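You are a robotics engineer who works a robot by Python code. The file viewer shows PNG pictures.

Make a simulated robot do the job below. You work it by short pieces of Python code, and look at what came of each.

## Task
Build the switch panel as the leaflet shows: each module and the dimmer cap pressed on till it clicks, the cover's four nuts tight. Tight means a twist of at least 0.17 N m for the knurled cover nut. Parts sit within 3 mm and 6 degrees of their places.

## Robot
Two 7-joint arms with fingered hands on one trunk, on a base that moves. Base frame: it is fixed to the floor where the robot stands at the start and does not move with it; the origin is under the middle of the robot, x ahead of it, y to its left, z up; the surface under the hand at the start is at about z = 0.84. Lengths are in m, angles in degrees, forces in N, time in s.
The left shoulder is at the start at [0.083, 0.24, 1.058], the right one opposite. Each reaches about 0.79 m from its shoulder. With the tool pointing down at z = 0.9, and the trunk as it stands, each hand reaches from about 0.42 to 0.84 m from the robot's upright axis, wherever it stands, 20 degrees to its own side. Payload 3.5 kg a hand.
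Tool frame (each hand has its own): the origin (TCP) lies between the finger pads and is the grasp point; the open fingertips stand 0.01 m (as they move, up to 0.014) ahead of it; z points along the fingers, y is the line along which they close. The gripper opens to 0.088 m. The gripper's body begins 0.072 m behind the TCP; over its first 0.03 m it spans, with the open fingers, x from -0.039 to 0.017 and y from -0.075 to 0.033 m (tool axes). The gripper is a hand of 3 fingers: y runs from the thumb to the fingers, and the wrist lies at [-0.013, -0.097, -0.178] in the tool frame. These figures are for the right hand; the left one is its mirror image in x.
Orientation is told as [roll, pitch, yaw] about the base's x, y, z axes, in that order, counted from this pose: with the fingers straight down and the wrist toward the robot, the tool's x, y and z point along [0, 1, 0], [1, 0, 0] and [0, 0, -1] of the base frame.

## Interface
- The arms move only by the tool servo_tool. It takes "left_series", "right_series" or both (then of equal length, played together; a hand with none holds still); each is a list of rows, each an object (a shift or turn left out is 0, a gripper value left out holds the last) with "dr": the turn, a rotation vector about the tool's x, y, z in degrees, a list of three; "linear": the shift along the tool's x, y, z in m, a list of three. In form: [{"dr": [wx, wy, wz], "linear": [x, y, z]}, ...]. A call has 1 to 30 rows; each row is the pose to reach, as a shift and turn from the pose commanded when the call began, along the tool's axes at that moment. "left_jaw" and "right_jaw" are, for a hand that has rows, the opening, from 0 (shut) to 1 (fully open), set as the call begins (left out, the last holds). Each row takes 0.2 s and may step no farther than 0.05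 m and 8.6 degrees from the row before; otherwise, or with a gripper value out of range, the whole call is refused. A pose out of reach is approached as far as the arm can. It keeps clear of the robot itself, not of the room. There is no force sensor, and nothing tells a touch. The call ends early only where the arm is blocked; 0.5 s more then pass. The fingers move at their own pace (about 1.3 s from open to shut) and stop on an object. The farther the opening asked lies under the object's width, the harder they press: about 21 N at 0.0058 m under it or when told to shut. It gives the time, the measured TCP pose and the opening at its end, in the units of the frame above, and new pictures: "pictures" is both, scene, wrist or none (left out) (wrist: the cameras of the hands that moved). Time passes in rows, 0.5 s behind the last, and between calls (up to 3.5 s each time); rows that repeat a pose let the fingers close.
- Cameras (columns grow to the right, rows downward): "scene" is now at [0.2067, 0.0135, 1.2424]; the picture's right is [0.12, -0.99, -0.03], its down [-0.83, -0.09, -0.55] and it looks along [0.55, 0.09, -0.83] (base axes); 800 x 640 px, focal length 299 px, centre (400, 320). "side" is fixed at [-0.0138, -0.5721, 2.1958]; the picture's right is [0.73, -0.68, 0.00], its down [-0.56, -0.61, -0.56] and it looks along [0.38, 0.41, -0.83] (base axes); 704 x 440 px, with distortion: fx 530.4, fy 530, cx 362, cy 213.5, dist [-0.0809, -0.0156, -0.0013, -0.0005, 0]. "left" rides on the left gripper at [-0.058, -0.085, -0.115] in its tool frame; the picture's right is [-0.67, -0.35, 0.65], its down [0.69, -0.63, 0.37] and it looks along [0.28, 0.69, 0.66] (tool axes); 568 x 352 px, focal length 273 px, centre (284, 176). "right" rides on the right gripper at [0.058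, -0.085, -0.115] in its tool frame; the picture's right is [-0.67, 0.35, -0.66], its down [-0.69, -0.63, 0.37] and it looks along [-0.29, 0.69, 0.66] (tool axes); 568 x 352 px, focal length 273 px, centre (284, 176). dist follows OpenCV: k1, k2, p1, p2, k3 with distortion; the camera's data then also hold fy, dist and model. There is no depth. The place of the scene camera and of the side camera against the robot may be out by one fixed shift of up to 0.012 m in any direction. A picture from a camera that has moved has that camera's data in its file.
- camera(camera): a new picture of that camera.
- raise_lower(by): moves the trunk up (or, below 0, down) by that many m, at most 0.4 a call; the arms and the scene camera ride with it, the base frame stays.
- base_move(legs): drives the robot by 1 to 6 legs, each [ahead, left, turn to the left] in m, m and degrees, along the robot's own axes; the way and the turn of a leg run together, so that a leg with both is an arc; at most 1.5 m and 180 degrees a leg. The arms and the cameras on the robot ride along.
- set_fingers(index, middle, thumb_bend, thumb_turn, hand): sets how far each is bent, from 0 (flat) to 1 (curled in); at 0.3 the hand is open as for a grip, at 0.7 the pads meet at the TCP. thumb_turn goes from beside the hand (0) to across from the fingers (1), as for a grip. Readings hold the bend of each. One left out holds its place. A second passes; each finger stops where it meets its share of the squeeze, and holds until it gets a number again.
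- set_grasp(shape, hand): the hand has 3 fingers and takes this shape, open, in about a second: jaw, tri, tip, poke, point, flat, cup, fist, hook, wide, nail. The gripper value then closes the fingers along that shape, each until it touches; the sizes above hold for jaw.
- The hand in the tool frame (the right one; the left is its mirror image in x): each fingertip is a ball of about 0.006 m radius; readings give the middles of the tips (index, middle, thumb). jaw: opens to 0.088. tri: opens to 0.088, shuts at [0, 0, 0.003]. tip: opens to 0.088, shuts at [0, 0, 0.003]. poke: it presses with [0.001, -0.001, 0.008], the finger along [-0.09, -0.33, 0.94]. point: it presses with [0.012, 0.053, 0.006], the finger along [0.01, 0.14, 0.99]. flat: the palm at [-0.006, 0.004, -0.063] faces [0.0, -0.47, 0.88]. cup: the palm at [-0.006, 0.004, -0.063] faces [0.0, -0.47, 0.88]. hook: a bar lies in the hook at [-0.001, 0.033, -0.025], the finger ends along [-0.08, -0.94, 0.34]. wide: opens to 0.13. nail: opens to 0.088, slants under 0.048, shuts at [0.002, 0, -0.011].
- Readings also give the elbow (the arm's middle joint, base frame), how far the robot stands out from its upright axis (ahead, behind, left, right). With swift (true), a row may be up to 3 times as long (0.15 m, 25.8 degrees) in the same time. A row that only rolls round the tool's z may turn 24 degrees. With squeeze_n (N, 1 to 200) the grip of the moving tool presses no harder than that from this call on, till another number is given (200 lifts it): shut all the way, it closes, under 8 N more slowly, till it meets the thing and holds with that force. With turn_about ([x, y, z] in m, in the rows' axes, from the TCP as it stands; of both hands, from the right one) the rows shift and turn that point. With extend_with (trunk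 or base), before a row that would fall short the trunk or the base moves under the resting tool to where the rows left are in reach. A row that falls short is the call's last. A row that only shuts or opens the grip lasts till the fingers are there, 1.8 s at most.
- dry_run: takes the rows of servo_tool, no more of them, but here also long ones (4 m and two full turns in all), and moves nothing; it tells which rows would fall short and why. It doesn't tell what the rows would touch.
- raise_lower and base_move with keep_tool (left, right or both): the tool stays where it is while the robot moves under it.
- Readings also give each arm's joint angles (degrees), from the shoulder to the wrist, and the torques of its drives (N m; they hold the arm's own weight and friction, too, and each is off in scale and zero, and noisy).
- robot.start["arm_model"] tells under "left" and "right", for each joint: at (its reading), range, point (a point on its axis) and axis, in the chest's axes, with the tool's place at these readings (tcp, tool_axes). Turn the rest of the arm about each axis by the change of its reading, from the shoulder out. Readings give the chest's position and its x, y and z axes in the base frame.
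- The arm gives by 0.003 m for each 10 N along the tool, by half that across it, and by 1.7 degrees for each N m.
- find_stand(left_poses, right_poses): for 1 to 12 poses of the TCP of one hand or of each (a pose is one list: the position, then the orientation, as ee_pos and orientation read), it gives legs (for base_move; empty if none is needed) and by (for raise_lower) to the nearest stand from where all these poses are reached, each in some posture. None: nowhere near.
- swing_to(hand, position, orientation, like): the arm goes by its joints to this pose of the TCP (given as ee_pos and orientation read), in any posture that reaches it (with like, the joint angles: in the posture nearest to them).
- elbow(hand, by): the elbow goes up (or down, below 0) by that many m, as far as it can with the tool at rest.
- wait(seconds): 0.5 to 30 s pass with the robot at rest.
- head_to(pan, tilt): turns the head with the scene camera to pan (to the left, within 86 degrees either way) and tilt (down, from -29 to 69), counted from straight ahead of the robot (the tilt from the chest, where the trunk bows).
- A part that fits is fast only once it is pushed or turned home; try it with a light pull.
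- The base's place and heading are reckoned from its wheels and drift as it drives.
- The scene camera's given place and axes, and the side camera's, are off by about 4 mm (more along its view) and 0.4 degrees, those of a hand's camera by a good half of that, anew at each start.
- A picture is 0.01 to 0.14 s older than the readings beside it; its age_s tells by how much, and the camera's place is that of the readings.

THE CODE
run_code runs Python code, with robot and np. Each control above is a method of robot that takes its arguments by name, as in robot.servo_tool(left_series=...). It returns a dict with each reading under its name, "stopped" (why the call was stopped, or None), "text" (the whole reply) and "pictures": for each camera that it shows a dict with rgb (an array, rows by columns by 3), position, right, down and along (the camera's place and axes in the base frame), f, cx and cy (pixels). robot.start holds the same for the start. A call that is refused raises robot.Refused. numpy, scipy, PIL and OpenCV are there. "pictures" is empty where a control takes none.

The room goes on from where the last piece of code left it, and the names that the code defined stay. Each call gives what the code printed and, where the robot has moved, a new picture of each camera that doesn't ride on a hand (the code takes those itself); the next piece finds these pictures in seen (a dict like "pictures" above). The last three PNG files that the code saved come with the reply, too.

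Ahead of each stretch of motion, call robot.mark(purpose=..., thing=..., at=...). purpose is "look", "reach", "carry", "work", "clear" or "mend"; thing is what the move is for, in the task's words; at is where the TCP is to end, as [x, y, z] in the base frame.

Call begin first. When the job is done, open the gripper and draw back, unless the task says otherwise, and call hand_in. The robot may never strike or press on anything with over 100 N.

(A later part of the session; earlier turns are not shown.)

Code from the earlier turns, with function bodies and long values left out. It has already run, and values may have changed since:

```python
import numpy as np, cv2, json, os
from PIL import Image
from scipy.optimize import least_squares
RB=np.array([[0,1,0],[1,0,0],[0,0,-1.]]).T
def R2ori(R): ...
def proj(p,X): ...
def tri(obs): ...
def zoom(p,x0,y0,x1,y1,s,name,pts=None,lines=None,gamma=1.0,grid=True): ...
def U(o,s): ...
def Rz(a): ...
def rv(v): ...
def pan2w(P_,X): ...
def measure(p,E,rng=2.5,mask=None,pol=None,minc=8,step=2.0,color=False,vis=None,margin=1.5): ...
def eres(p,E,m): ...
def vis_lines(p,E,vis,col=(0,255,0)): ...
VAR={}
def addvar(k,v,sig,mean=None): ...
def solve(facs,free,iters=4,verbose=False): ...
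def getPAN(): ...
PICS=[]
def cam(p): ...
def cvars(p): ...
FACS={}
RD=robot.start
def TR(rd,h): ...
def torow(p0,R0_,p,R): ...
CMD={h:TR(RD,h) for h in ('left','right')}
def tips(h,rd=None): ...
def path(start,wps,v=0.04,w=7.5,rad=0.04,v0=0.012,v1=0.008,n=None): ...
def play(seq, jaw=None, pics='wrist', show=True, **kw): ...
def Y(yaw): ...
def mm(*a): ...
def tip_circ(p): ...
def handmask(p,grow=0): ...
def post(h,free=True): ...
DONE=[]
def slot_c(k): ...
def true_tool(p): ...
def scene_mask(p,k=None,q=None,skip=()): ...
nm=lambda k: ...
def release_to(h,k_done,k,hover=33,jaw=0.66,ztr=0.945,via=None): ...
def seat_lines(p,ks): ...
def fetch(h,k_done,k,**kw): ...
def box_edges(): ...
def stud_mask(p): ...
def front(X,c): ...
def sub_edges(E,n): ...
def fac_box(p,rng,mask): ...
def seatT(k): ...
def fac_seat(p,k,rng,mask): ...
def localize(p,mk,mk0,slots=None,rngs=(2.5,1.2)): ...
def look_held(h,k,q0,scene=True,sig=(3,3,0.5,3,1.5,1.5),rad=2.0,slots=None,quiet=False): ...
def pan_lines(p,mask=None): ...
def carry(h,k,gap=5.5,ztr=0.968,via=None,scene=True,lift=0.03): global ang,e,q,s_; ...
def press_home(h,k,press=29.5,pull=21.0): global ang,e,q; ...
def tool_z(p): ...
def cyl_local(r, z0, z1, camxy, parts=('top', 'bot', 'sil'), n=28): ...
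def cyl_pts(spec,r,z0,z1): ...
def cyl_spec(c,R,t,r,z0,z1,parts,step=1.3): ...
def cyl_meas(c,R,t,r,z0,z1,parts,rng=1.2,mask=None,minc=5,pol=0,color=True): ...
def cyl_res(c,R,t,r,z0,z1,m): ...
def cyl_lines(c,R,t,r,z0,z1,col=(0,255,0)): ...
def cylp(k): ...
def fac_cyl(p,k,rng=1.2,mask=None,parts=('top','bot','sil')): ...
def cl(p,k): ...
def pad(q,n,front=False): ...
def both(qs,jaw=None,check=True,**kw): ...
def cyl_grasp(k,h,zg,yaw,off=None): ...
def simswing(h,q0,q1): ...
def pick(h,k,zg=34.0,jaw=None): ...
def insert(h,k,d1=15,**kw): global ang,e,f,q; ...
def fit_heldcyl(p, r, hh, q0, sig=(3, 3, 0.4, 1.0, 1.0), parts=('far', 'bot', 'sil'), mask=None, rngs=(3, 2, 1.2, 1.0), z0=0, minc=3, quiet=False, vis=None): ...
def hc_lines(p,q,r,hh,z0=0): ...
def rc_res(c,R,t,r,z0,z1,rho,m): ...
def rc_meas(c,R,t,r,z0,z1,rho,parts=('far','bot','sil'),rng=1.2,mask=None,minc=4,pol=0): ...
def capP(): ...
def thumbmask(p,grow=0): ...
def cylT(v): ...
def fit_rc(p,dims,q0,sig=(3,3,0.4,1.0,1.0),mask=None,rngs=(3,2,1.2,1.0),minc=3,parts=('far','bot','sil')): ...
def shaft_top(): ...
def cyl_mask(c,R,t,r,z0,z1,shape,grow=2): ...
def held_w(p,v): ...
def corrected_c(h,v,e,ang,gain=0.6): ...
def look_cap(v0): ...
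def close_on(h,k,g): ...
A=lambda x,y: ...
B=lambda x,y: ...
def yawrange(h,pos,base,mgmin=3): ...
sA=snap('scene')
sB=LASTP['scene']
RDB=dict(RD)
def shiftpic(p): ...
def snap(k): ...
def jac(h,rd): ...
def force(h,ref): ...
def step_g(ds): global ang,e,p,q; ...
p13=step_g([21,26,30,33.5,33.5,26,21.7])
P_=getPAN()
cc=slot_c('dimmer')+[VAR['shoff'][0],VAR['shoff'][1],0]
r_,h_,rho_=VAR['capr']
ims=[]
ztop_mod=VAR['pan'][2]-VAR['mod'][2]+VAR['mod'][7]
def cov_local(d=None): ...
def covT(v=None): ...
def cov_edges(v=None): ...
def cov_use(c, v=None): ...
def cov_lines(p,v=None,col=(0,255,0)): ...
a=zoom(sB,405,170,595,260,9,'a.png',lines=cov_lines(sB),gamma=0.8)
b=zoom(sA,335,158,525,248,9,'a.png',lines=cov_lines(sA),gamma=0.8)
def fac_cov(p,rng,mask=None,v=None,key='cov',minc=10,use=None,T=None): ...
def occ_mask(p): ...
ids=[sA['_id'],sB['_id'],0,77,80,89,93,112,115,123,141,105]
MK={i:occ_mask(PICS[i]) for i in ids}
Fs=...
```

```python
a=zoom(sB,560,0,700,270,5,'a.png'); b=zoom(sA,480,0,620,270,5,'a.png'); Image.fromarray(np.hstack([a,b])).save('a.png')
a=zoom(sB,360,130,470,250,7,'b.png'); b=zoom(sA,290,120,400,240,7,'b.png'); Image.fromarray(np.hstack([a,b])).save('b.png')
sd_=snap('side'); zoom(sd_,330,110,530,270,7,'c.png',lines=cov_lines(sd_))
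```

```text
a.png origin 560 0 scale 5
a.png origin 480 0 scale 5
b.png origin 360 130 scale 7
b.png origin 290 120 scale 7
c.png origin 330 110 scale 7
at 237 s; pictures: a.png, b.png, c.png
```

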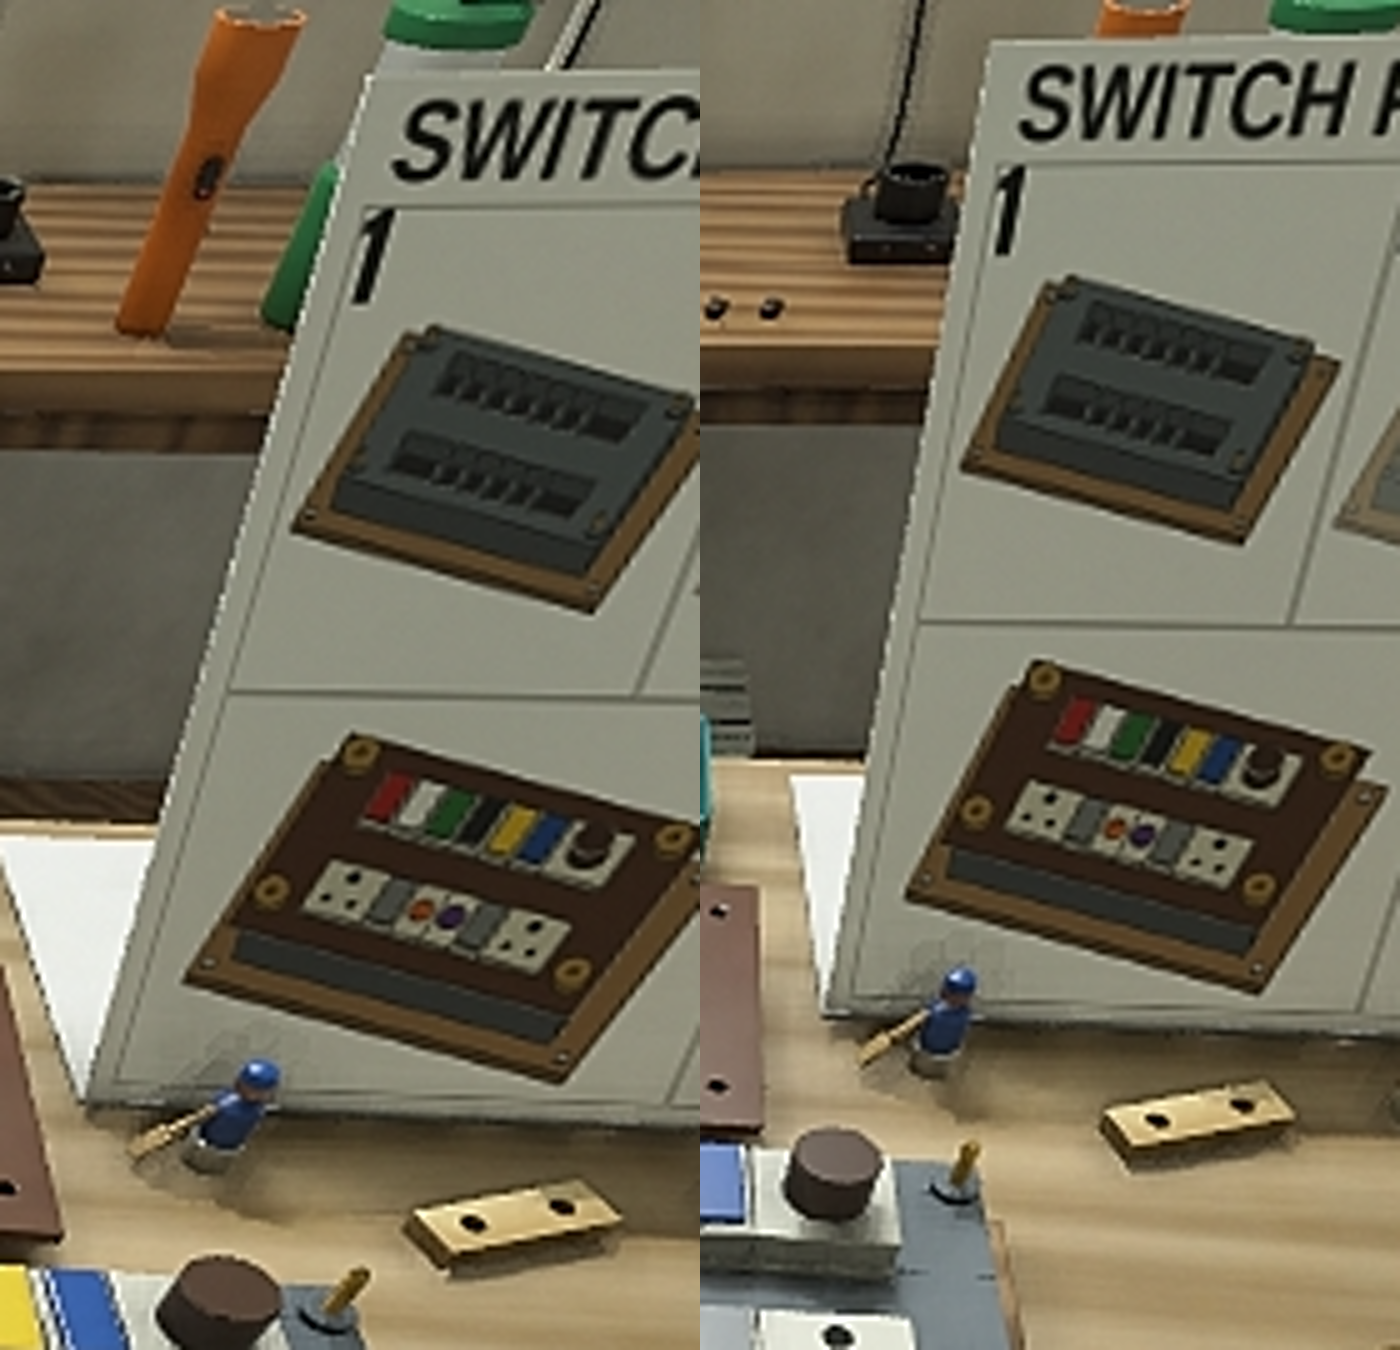

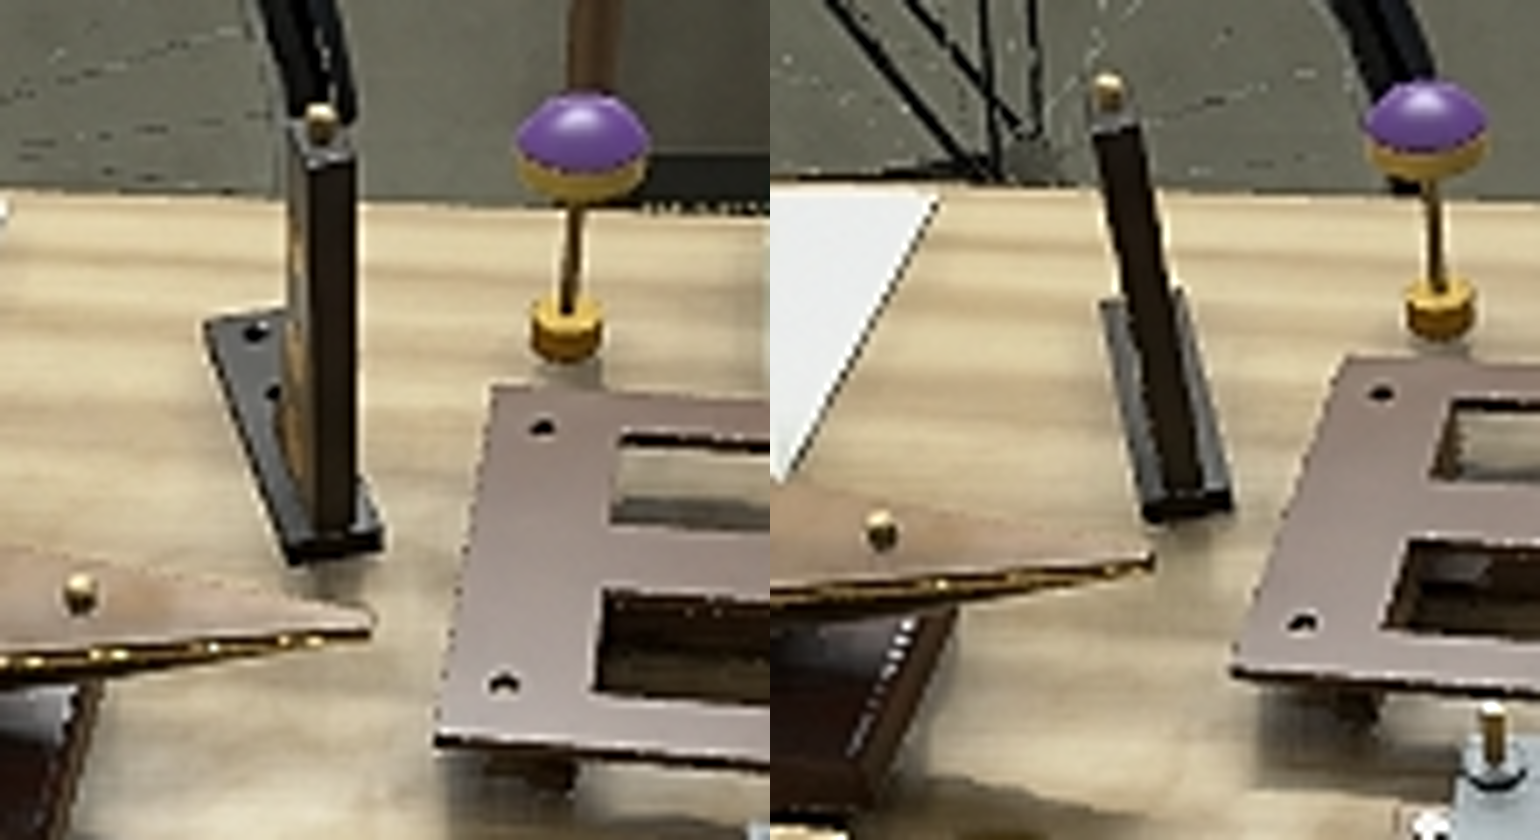

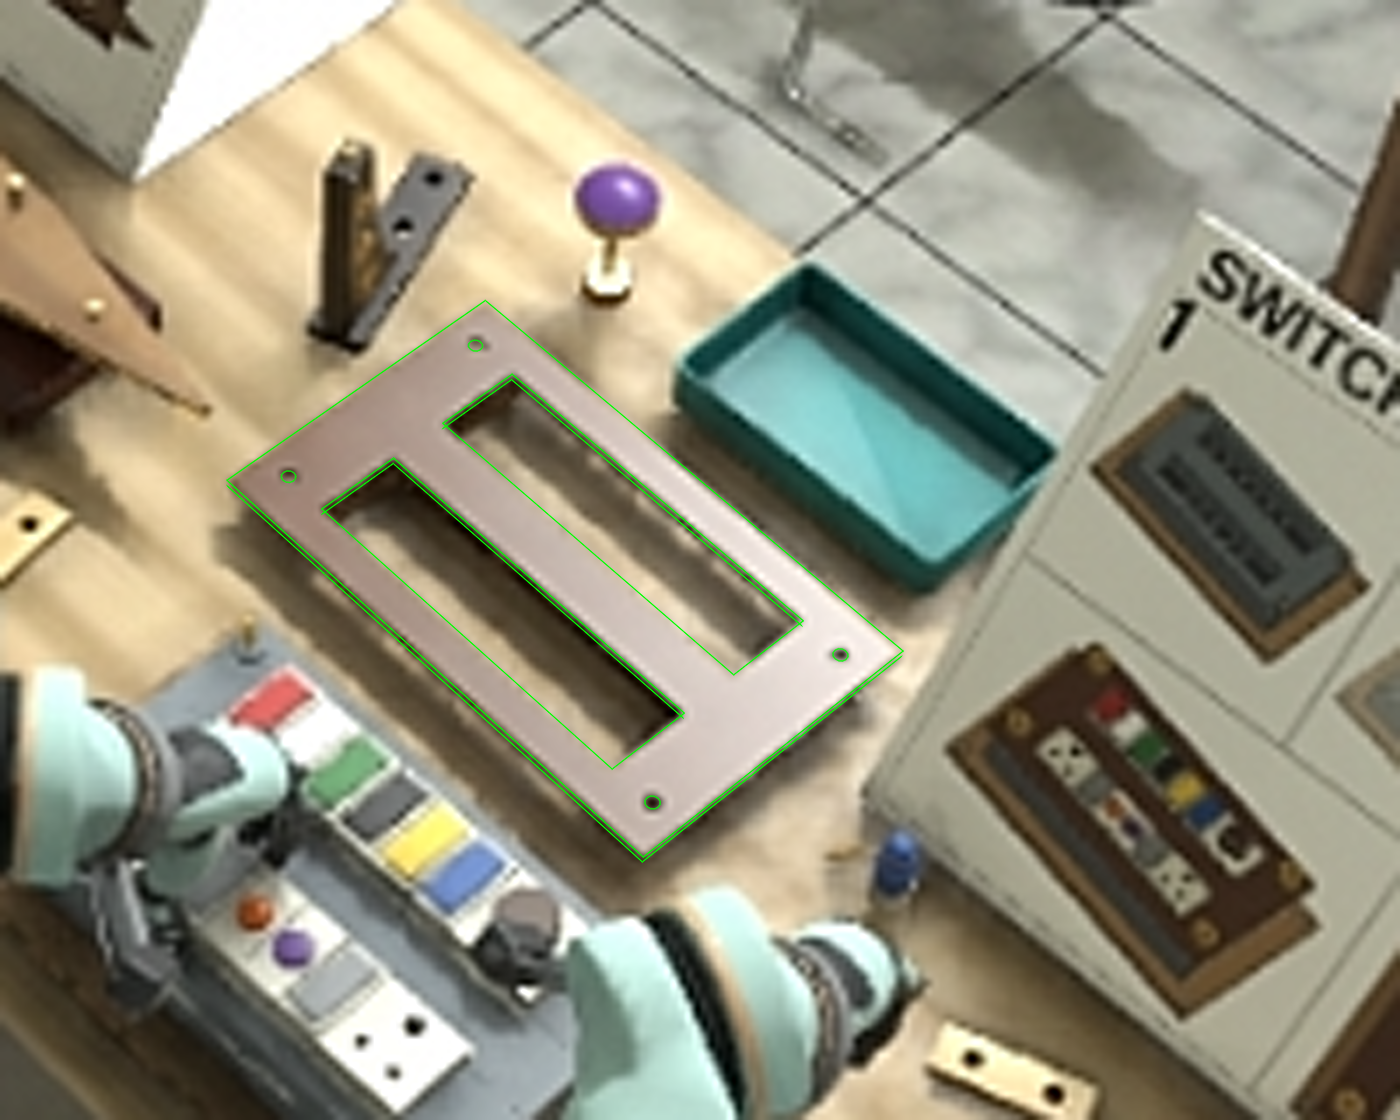

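```python
aB=U((560,0),5); aA=U((480-140,0),5); bB=U((360,130),7); bA=U((290-110,120),7); cS=U((330,110),7)
OB={}
for k,o in {'leaf bot':[(sB,aB(85,1102)),(sA,aA(825,1017)),(sd_,cS(865,800))],'leaf top':[(sB,aB(368,72)),(sA,aA(990,42)),(sd_,cS(1200,212))],
 'blue head':[(sB,aB(259,1075)),(sA,aA(959,982)),(sd_,cS(899,843))],'oar tip':[(sB,aB(135,1152)),(sA,aA(860,1058)),(sd_,cS(830,857))],
 'post top':[(sB,bB(321,115)),(sA,bA(1107,85)),(sd_,cS(352,148))],'post foot R':[(sB,bB(383,540)),(sA,bA(1232,505)),(sd_,cS(358,345))],
 'bow':[(sB,bB(372,620)),(sA,bA(1153,556)),(sd_,cS(210,408))],'umb':[(sB,bB(583,135)),(sA,bA(1427,122)),(sd_,cS(618,195))]}.items():
    X,r=tri([(cam(p),u) for p,u in o]); OB[k]=X; print(k,(X*1000).round(0),r)
# studs
addvar('stud',[58,116,18,2.7,8,2],[2,2,3,0.5,2,1])
def stud_w(sx,sy,z=0): return pan2w(getPAN(),[sx*VAR['stud'][0],sy*VAR['stud'][1],z])*1000
def stud_lines(p):
    c=cam(p); L=[]; _,_,ht,r,rb,hb=VAR['stud']
    for sx in(-1,1):
        for sy in(-1,1):
            t=stud_w(sx,sy)
            if front(t[None]/1000,c)[0]: L+=cyl_lines(c,np.eye(3),t,r,hb,ht)+cyl_lines(c,np.eye(3),t,rb,0,hb,(255,0,255))
    return L
ims=[]
for i,sx,sy in[(77,1,1),(80,1,1),(89,1,-1),(93,1,-1),(112,1,-1),(40,-1,1),(123,1,-1),(105,-1,1),(69,1,1),(15,-1,-1),(141,-1,-1),(sB['_id'],-1,1)]:
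    p=PICS[i]; u=proj(cam(p),stud_w(sx,sy,9)[None]/1000)[0]; print(i,sx,sy,u.round(0))
    if 25<u[0]<p['rgb'].shape[1]-25 and 25<u[1]<p['rgb'].shape[0]-25: ims.append(zoom(p,int(u[0])-25,int(u[1])-25,int(u[0])+25,int(u[1])+25,9,'a.png',lines=stud_lines(p),gamma=0.8))
ims+=[0*ims[0]]*(8-len(ims)); Image.fromarray(np.vstack([np.hstack(ims[:4]),np.hstack(ims[4:8])])).save('a.png')
```

```text
leaf bot [ 776. -119.  841.] [array([-0.3,  0.3]), array([ 0.4, -0.1]), array([-0. , -0.2])]
leaf top [ 923. -114. 1105.] [array([0.1, 0.4]), array([-0. , -0.2]), array([-0. , -0.1])]
blue head [ 746. -157.  880.] [array([-0.2, -0.3]), array([-0.1, -0.3]), array([-0. ,  0.4])]
oar tip [ 741. -129.  846.] [array([0. , 0.2]), array([0.3, 0.3]), array([ 0. , -0.4])]
post top [794. 225. 966.] [array([-0.2, -0. ]), array([ 0. , -0.1]), array([0. , 0.1])]
post foot R [787. 208. 846.] [array([-0.6, -0. ]), array([-0.3, -0.8]), array([0.2, 0.7])]
bow [685. 200. 896.] [array([-0.,  0.]), array([-0.1, -0.1]), array([0. , 0.1])]
umb [902. 157. 907.] [array([-0.1,  0.2]), array([-0.1, -0.3]), array([0.1, 0.1])]
77 1 1 [218. 178.]
a.png origin 192 152 scale 9
80 1 1 [245. 161.]
a.png origin 220 135 scale 9
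89 1 -1 [367. 174.]
a.png origin 342 148 scale 9
93 1 -1 [336. 151.]
a.png origin 310 126 scale 9
112 1 -1 [541.  -4.]
40 -1 1 [ 65. 139.]
a.png origin 39 113 scale 9
123 1 -1 [407.   8.]
105 -1 1 [290. 311.]
a.png origin 264 285 scale 9
69 1 1 [165. 124.]
a.png origin 139 99 scale 9
15 -1 -1 [284. 315.]
a.png origin 259 289 scale 9
141 -1 -1 [592.  -1.]
119 -1 1 [474. 308.]
a.png origin 449 283 scale 9
at 237 s; pictures: a.png
```

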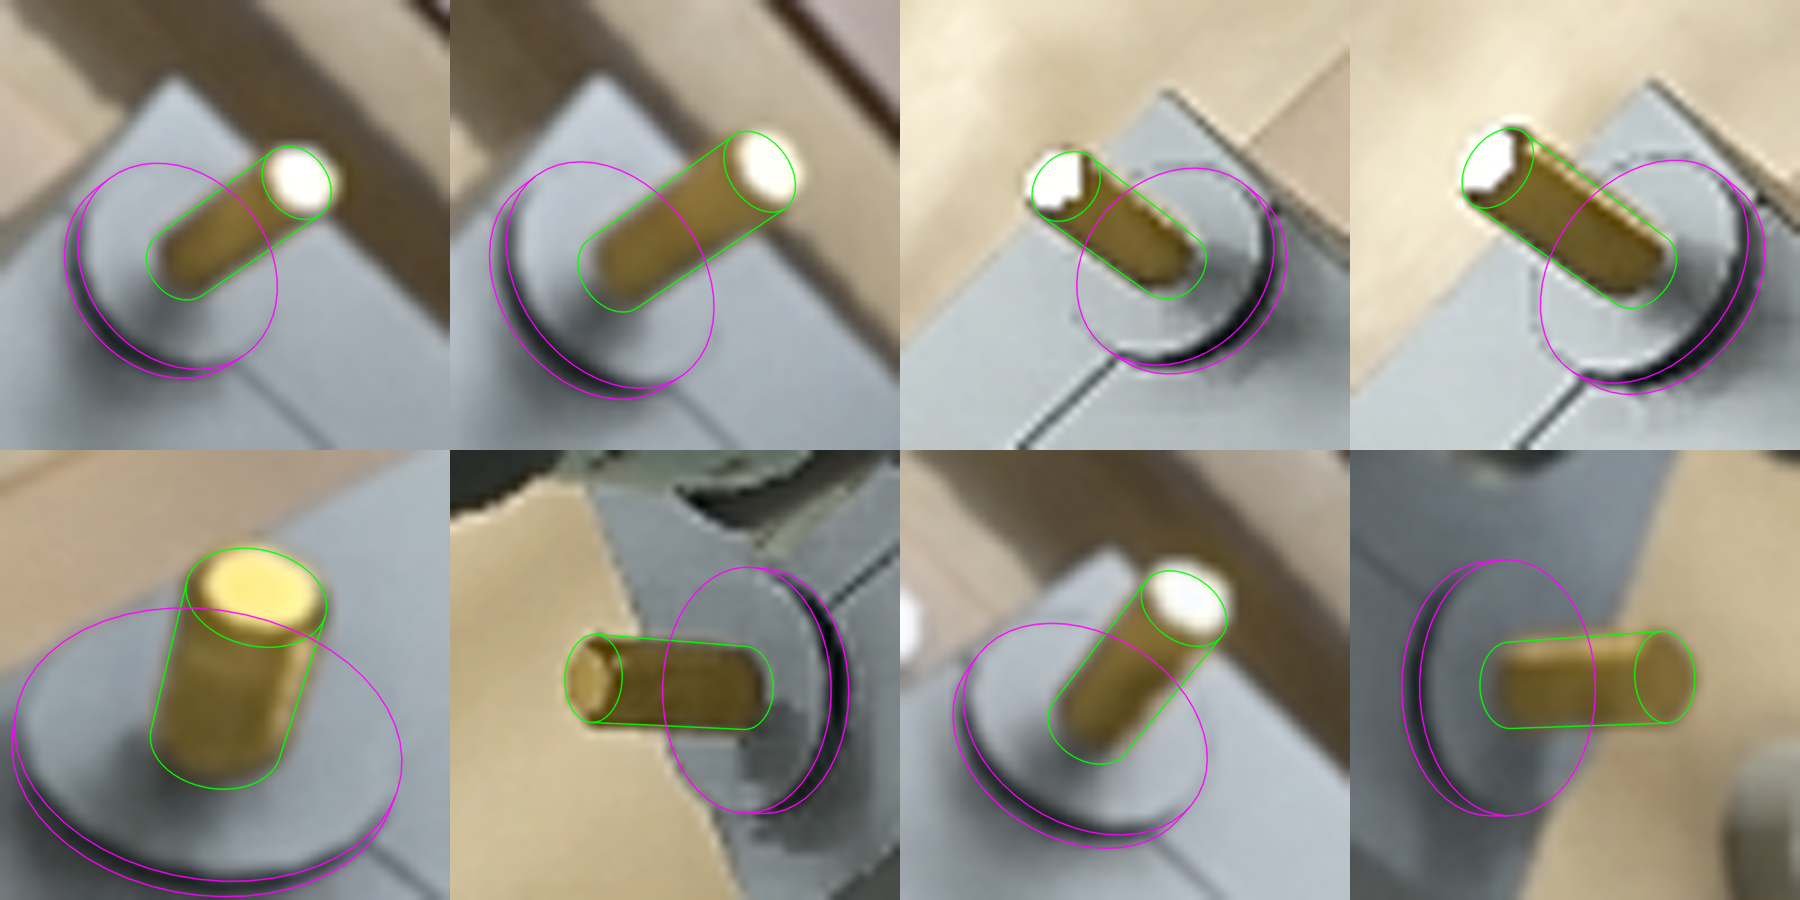

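```python
def rect_view(p,T,x,s=6,yr=(-130,80),zr=(-150,20)):
    t,R=T; ys=np.arange(yr[0],yr[1],1/s); zs=np.arange(zr[0],zr[1],1/s); YY,ZZ=np.meshgrid(ys,zs)
    X=(np.stack([0*YY+x,YY,ZZ],-1).reshape(-1,3)/1000)@R.T+t; uv=proj(cam(p),X).reshape(*YY.shape,2).astype(np.float32)-0.5
    im=cv2.remap(p['rgb'],uv[...,0],uv[...,1],cv2.INTER_CUBIC); im=np.ascontiguousarray((255*(im/255.)**0.7).astype(np.uint8))
    for y in range(-120,80,20): cv2.line(im,(int((y-yr[0])*s),0),(int((y-yr[0])*s),im.shape[0]),(255,0,0) if y==0 else (255,255,0),1); cv2.putText(im,str(y),(int((y-yr[0])*s),12),0,0.45,(255,255,255))
    for z in range(-140,20,20): cv2.line(im,(0,int((z-zr[0])*s)),(im.shape[1],int((z-zr[0])*s)),(255,0,0) if z==0 else (255,255,0),1); cv2.putText(im,str(z),(0,int((z-zr[0])*s)),0,0.45,(255,255,255))
    return im
sP=PICS[106]
a=rect_view(sB,TR(RDB,'left'),0,4); 
cands=[p for p in PICS if p['_cam']=='right' and p['_rd'] is not None]
pr_=snap('right'); b=rect_view(pr_,TR(RD,'left'),0,4)
Image.fromarray(np.hstack([a,b])).save('a.png'); zoom(pr_,0,0,568,352,2.5,'b.png')
p=PICS[141]; zoom(PICS[2],0,0,568,352,2.5,'c.png')
```

```text
b.png origin 0 0 scale 2.5
c.png origin 0 0 scale 2.5
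at 237 s; pictures: a.png, b.png, c.png
```

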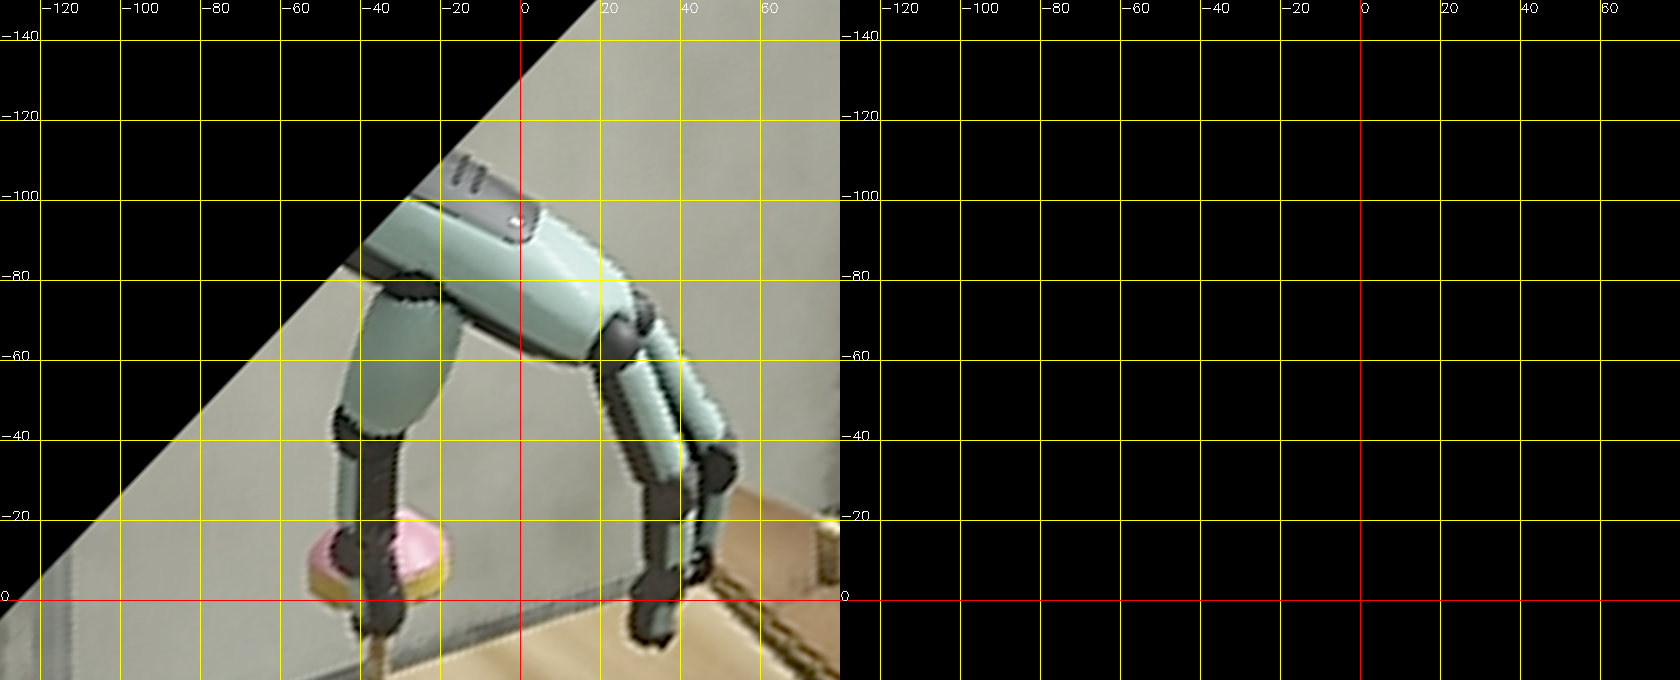

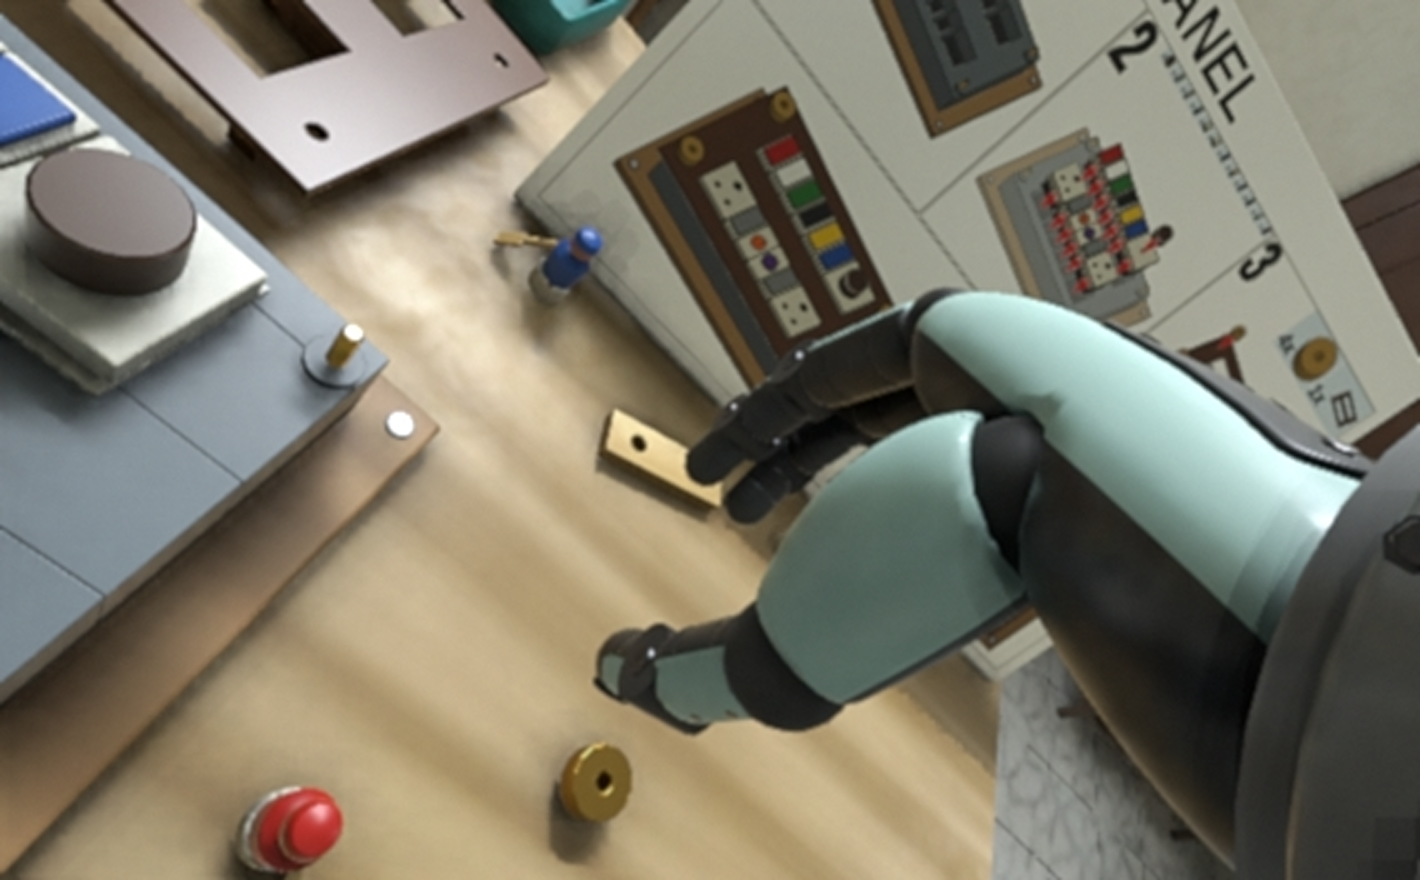

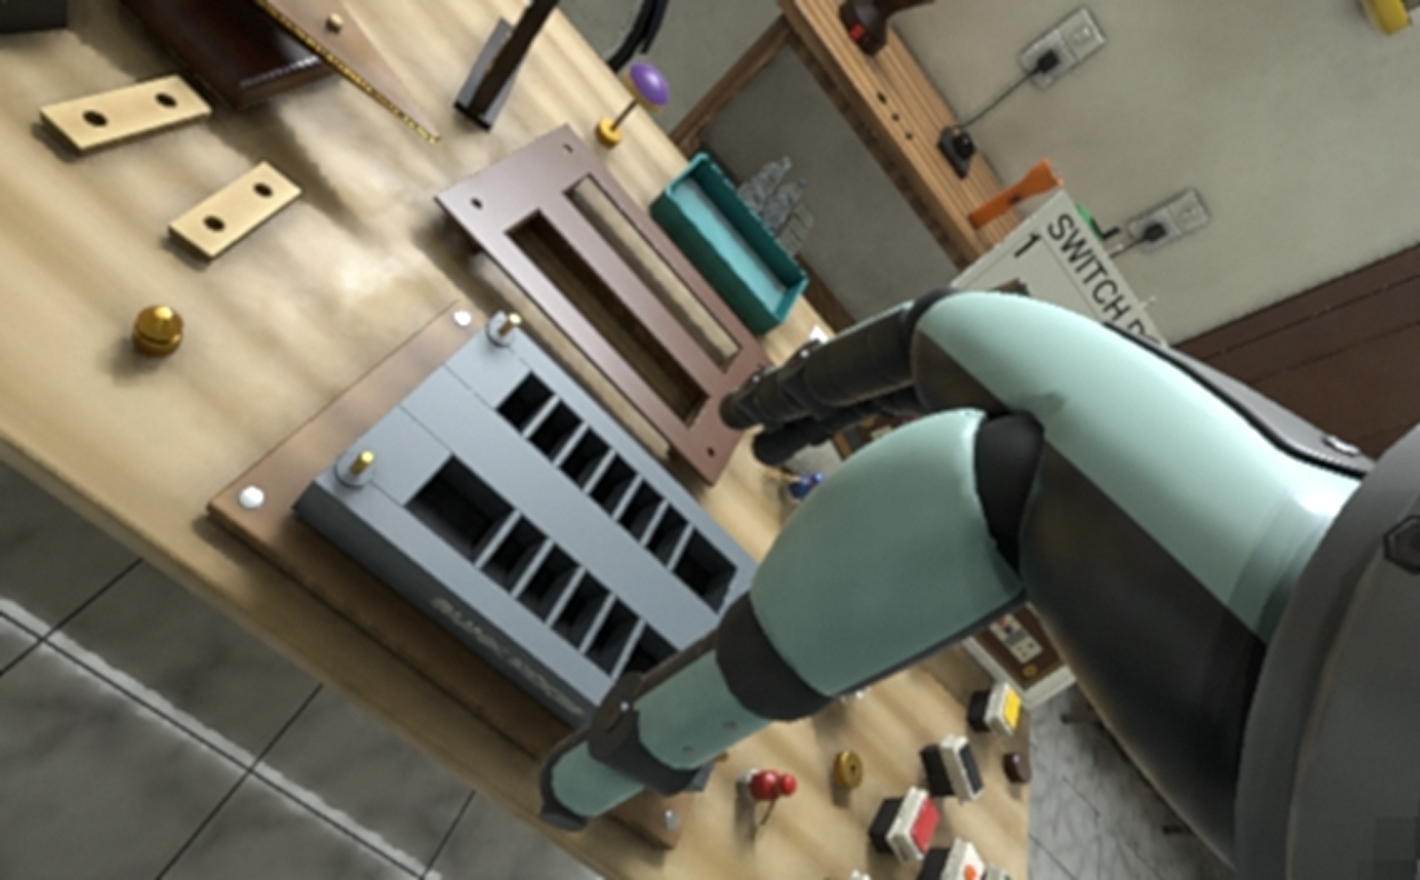

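```python
VAR['stud'][:]=[58,116,18.6,2.5,8,2]
SG={'left':1,'right':-1}
TI={'left':np.array([[-5.0,27.2,2.6],[0.1,-27.2,2.2]]),'right':np.array([[5.5,27.2,2.6],[0.1,-27.2,2.2]])}
def edge_pose(h,Rc,tc,out,dz=0,lean=8,gx=-20,below=1.5):
    # index and thumb side by side against the cover's short edge; out: gap (mm), below 0 = preload
    s=SG[h]; R=Rc@rv([-s*lean,0,0])@Rz(s*4.8)@RB; mid=TI[h].mean(0)
    c=tc+Rc@np.array([gx,s*(VAR['covd'][1]+5.9+out),-VAR['covd'][2]/2-below])+[0,0,dz]
    return (c-R@mid)/1000,R
Rc0,tc0=covT(); tc0=tc0-[0,0,0.3]
for h in SG: print(h,edge_pose(h,Rc0,tc0,3)[0],R2ori(edge_pose(h,Rc0,tc0,3)[1]))
capc=np.r_[slot_c('dimmer')[:2],920.7]; prs=lambda d:((capc+[-27.2,1.35,8.5-d])/1000,Y(0))
cL=CMD['left']; eL=edge_pose('left',Rc0,tc0,3)
qL=[cL,cL]+path(cL,[(np.r_[cL[0][:2],0.958],Y(0)),(np.array([0.705,0.168,0.952]),eL[1])],v=0.035,rad=0.03,v0=0.012,v1=0.012)
cR_=CMD['right']; qR=path(cR_,[prs(-22),prs(-4)],v=0.03,rad=0.015,v0=0.01,v1=0.008)+[prs(d) for d in(2,6.5,9.5,9.5)]
n=max(len(qL)+3,len(qR)); qL=qL+[qL[-1]]*(n-len(qL)); qR=[cR_]*(n-len(qR))+qR
def dry2(qs): return robot.dry_run(**{h+'_series':[torow(*CMD[h],p,R) for p,R in q] for h,q in qs.items()})['text']
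print(n,dry2({'left':qL,'right':qR}))
for a,b in zip(qL,qR): print((a[0]*1000).round(0),(b[0]*1000).round(0))
```

```text
left [0.7392 0.1928 0.8635] [-7.9723  0.6673  3.0649]
right [ 0.7306 -0.0963  0.8635] [ 7.9723  0.6673 -6.4421]
16 every row is in reach
left fingertips at the last pose, as now bent (base frame): [[0.727, 0.163, 0.951], [0.726, 0.177, 0.949], [0.678, 0.166, 0.952]]
right fingertips at the last pose, as now bent (base frame): [[0.59, -0.082, 0.916], [0.589, -0.097, 0.916], [0.535, -0.088, 0.917]]
[517.  11. 903.] [ 586. -223.  970.]
[517.  11. 903.] [ 586. -223.  970.]
[517.  11. 917.] [ 586. -223.  970.]
[518.  13. 942.] [ 586. -223.  970.]
[539.  29. 957.] [ 586. -223.  970.]
[563.  50. 957.] [ 584. -210.  968.]
[588.  71. 956.] [ 579. -184.  965.]
[613.  91. 955.] [ 574. -155.  961.]
[638. 112. 954.] [ 569. -126.  956.]
[662. 132. 953.] [ 564. -101.  953.]
[682. 149. 953.] [562. -88. 943.]
[696. 161. 952.] [562. -88. 933.]
[705. 168. 952.] [562. -88. 927.]
[705. 168. 952.] [562. -88. 923.]
[705. 168. 952.] [562. -88. 920.]
[705. 168. 952.] [562. -88. 920.]
at 237 s; pictures: scene, side
```

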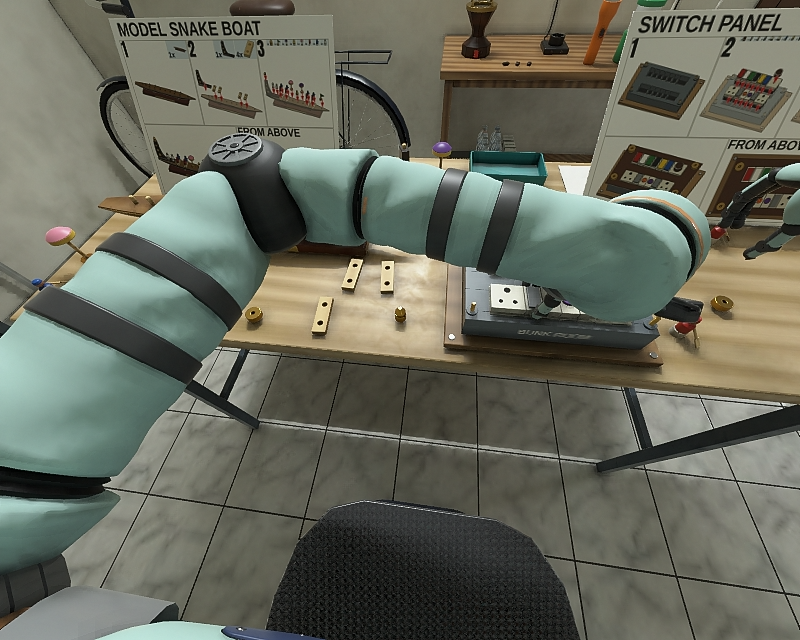

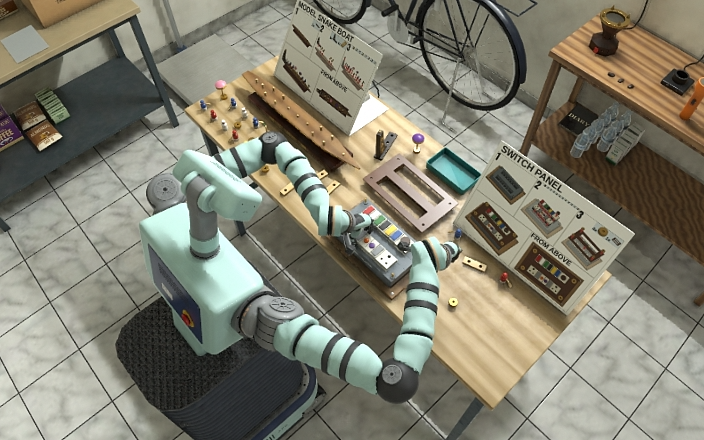

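```python
TR0=np.array(RD['right_joint torques'])
robot.mark(purpose='work',thing='dimmer cap',at=list(prs(0)[0]))
play({'left':qL,'right':qR},jaw={'left':0.62},squeeze_n=200); DONE.append('greyL')
pl=post('left'); pr_=post('right',False); print(tips('right').tolist(),tips('left').tolist(), 'tau',np.array(RD['right_joint torques'])-TR0,jac('right',RD)[2].round(2))
mk=scene_mask(pr_); Fs=localize(pr_,mk,handmask(pr_)); print(VAR['n%d'%pr_['_id']].round(2),true_tool(pr_)[1])
c=cam(pr_); z=905.0
for rg in(2,1.2,1.0):
    m=rc_meas(c,np.eye(3),np.r_[cc[:2],z],r_,0,h_,rho_,parts=('bot',),rng=rg,mask=handmask(pr_),minc=6)
    o=least_squares(lambda v: rc_res(c,np.eye(3),np.r_[cc[:2],v[0]],r_,0,h_,rho_,m),[z],loss='cauchy',f_scale=0.4); z=o.x[0]
print('cap bottom',z,len(m['S']))
zoom(pr_,150,110,370,330,4,'a.png',lines=pan_lines(pr_)+cyl_lines(c,np.eye(3),np.r_[cc[:2],905.1],r_,0,h_,(255,0,255)),gamma=0.7); zoom(pl,0,0,568,352,2.5,'b.png',lines=cov_lines(pl))
```

```text
t242.1 left [704.5 167.1 954.9] [-8.   0.6  2.7] err [-0.5 -0.9  2.9] [-0.  -0.1 -0.4] w 54.0 q [ 94  36 -55  80  84 -98  95]
t242.1 right [562.8 -87.3 929.5] [ 0.1 -1.9 -0.2] err [0.8 0.9 9.8] [ 0.1 -1.9 -0.2] w 40.9 q [ 77  80 -52 128  88 -93  98]
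[[4.7, 25.7, 4.0], [-9.4, 26.8, 2.3], [0.2, -27.2, 2.0]] [[-5.4, 32.599999999999994, 3.1], [9.299999999999999, 33.0, 3.3], [0.3, -33.6, 2.7]] tau [-8.79 -5.28 -9.95  1.41  2.93  0.05 -0.22] [ 0.41  0.11  0.37 -0.03 -0.09  0.    0.01]
[ 0.08  0.02  0.19  0.01  0.02 -0.09] [563.6057 -87.916  929.6902]
cap bottom 905.3141274017383 42
a.png origin 150 110 scale 4
b.png origin 0 0 scale 2.5
at 242 s; pictures: scene, side, a.png, b.png
```

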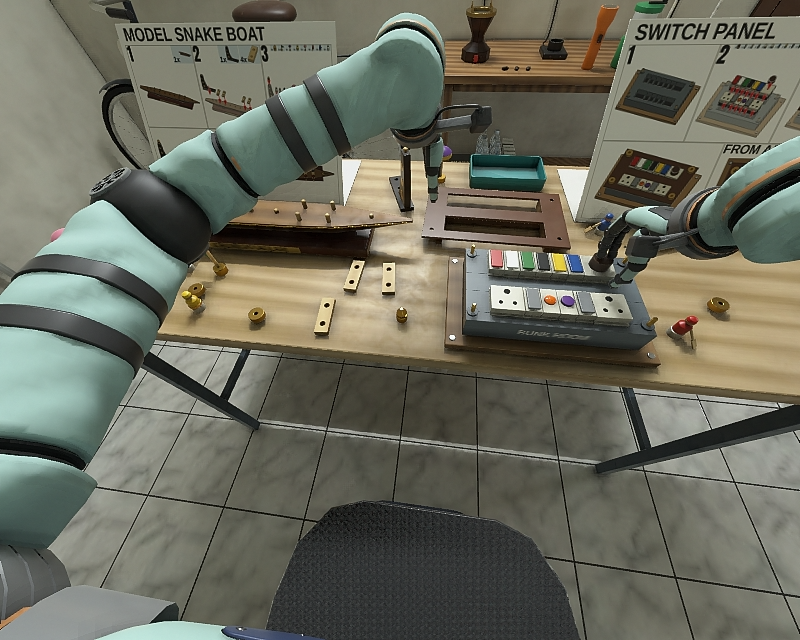

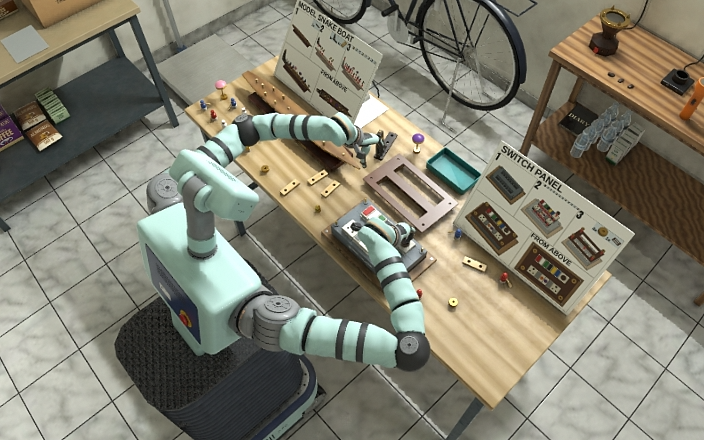

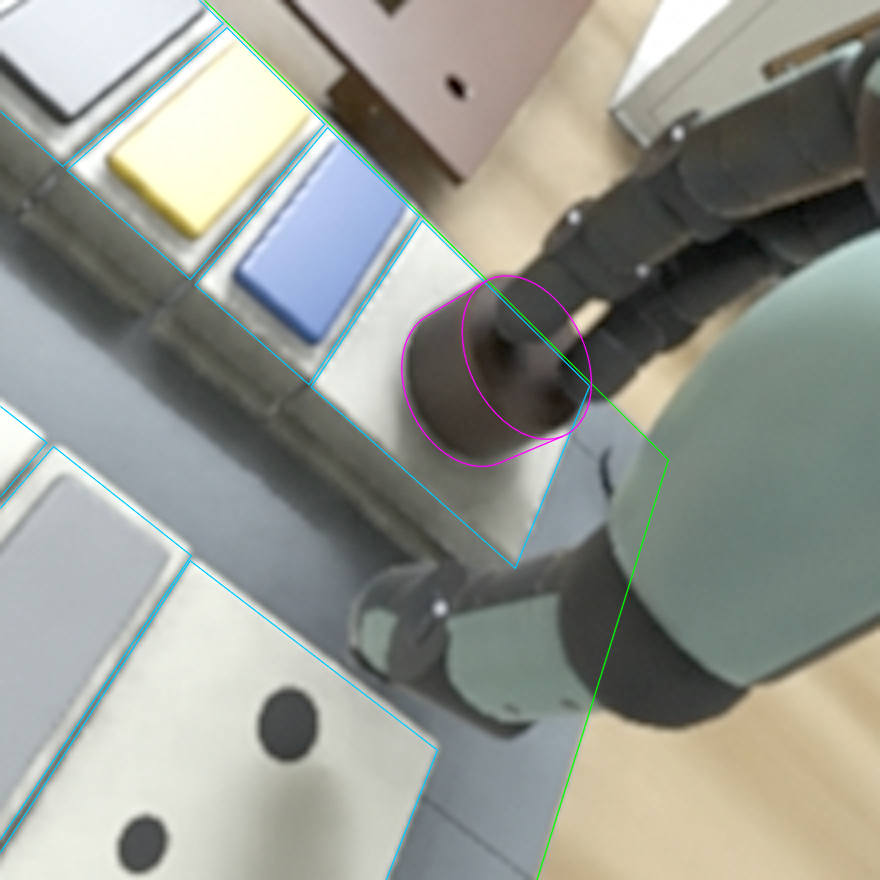

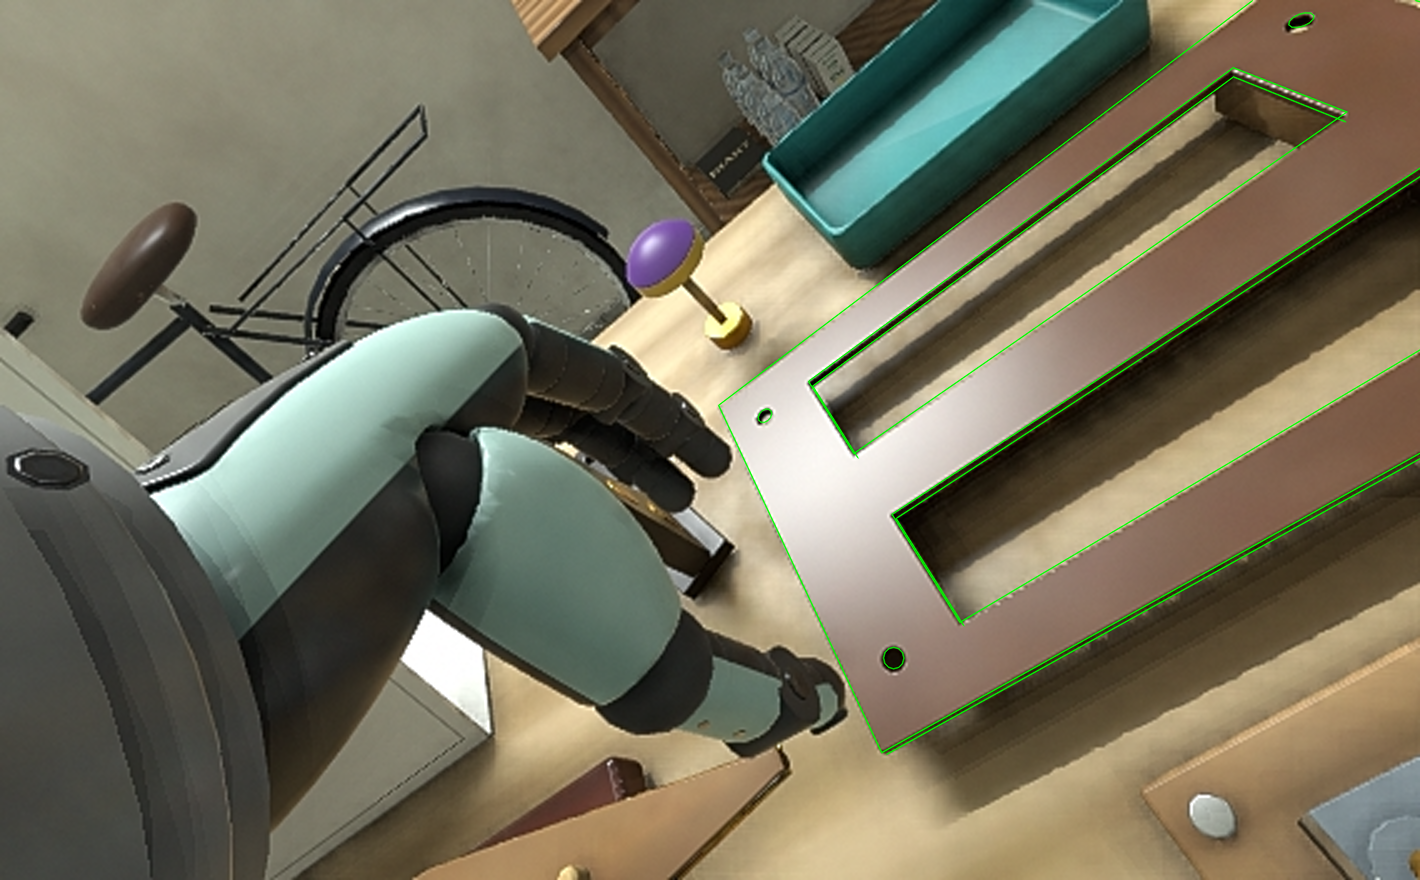

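```python
hvL=edge_pose('left',Rc0,tc0,2.5,20); hvR=edge_pose('right',Rc0,tc0,2.5,20)
wL=[(hvL[0]+[0,0,0.05],hvL[1]),hvL]; wR=[prs(-22),(hvR[0]+[0,0,0.055],hvR[1]),hvR]
qR=path(CMD['right'],wR,v=0.032,rad=0.03,v0=0.014,v1=0.006); qL=path(CMD['left'],wL,v=0.02,rad=0.025,v0=0.006,v1=0.006,n=len(qR))
robot.mark(purpose='reach',thing='cover',at=list(edge_pose('right',Rc0,tc0,0)[0]))
both({'left':qL,'right':qR},jaw={'left':0.48})
pl=post('left'); pr_=post('right'); print(tips('left').tolist(),tips('right').tolist())
def tipw(p,tp): 
    R,t=true_tool(p); return tp@(R@RB).T+t
for p in(pl,pr_):
    nk='n%d'%p['_id']
    for rg in(2.5,1.2,0.9): F=fac_cov(p,rg,handmask(p)); solve([F],[nk])
    h=p['_cam']; print(h,len(F['m']['I']),'rms %.2f'%np.std(F['f']()),VAR[nk].round(2),'true-cmd',(true_tool(p)[1]-CMD[h][0]*1000).round(1),'tips in cover frame',((tipw(p,tips(h))-covT()[1])@covT()[0]).round(1).tolist())
zoom(pl,100,60,568,352,3,'a.png',lines=cov_lines(pl)+tip_circ(pl),gamma=0.8); zoom(pr_,0,60,468,352,3,'b.png',lines=cov_lines(pr_)+tip_circ(pr_),gamma=0.8)
```

```text
t245.4 left [737.8 192.2 884.8] [-8.   0.7  2.7] err [-1.4 -0.1  1.3] [-0.   0.  -0.4] w 41.9 q [ 88  35 -56  73  75 -87  86]
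t245.4 right [729.  -95.6 883.1] [ 7.8  0.4 -6.6] err [-1.6  0.2 -0.4] [-0.2 -0.2 -0.2] w 42.3 q [ 78  58 -52  84  81 -79  75]
[[-4.8999999999999995, 27.799999999999997, 3.5], [9.299999999999999, 26.0, 2.6], [-0.1, -27.900000000000002, 2.1]] [[5.2, 26.200000000000003, 3.6], [-8.1, 26.700000000000003, 3.2], [0.2, -27.2, 2.0]]
left 736 rms 0.31 [-0.48 -1.09 -1.37 -0.01  0.1  -0.03] true-cmd [-1.2 -0.6  2.9] tips in cover frame [[6.7, 140.1, 18.1], [3.8, 154.1, 17.0], [-49.2, 140.7, 19.5]]
right 507 rms 0.20 [ 0.8  -0.01 -0.72  0.07  0.04  0.06] true-cmd [-0.6 -0.6  0.6] tips in cover frame [[5.8, -141.5, 15.8], [5.1, -154.8, 14.3], [-47.8, -142.1, 17.1]]
a.png origin 100 60 scale 3
b.png origin 0 60 scale 3
at 245 s; pictures: scene, side, a.png, b.png
```

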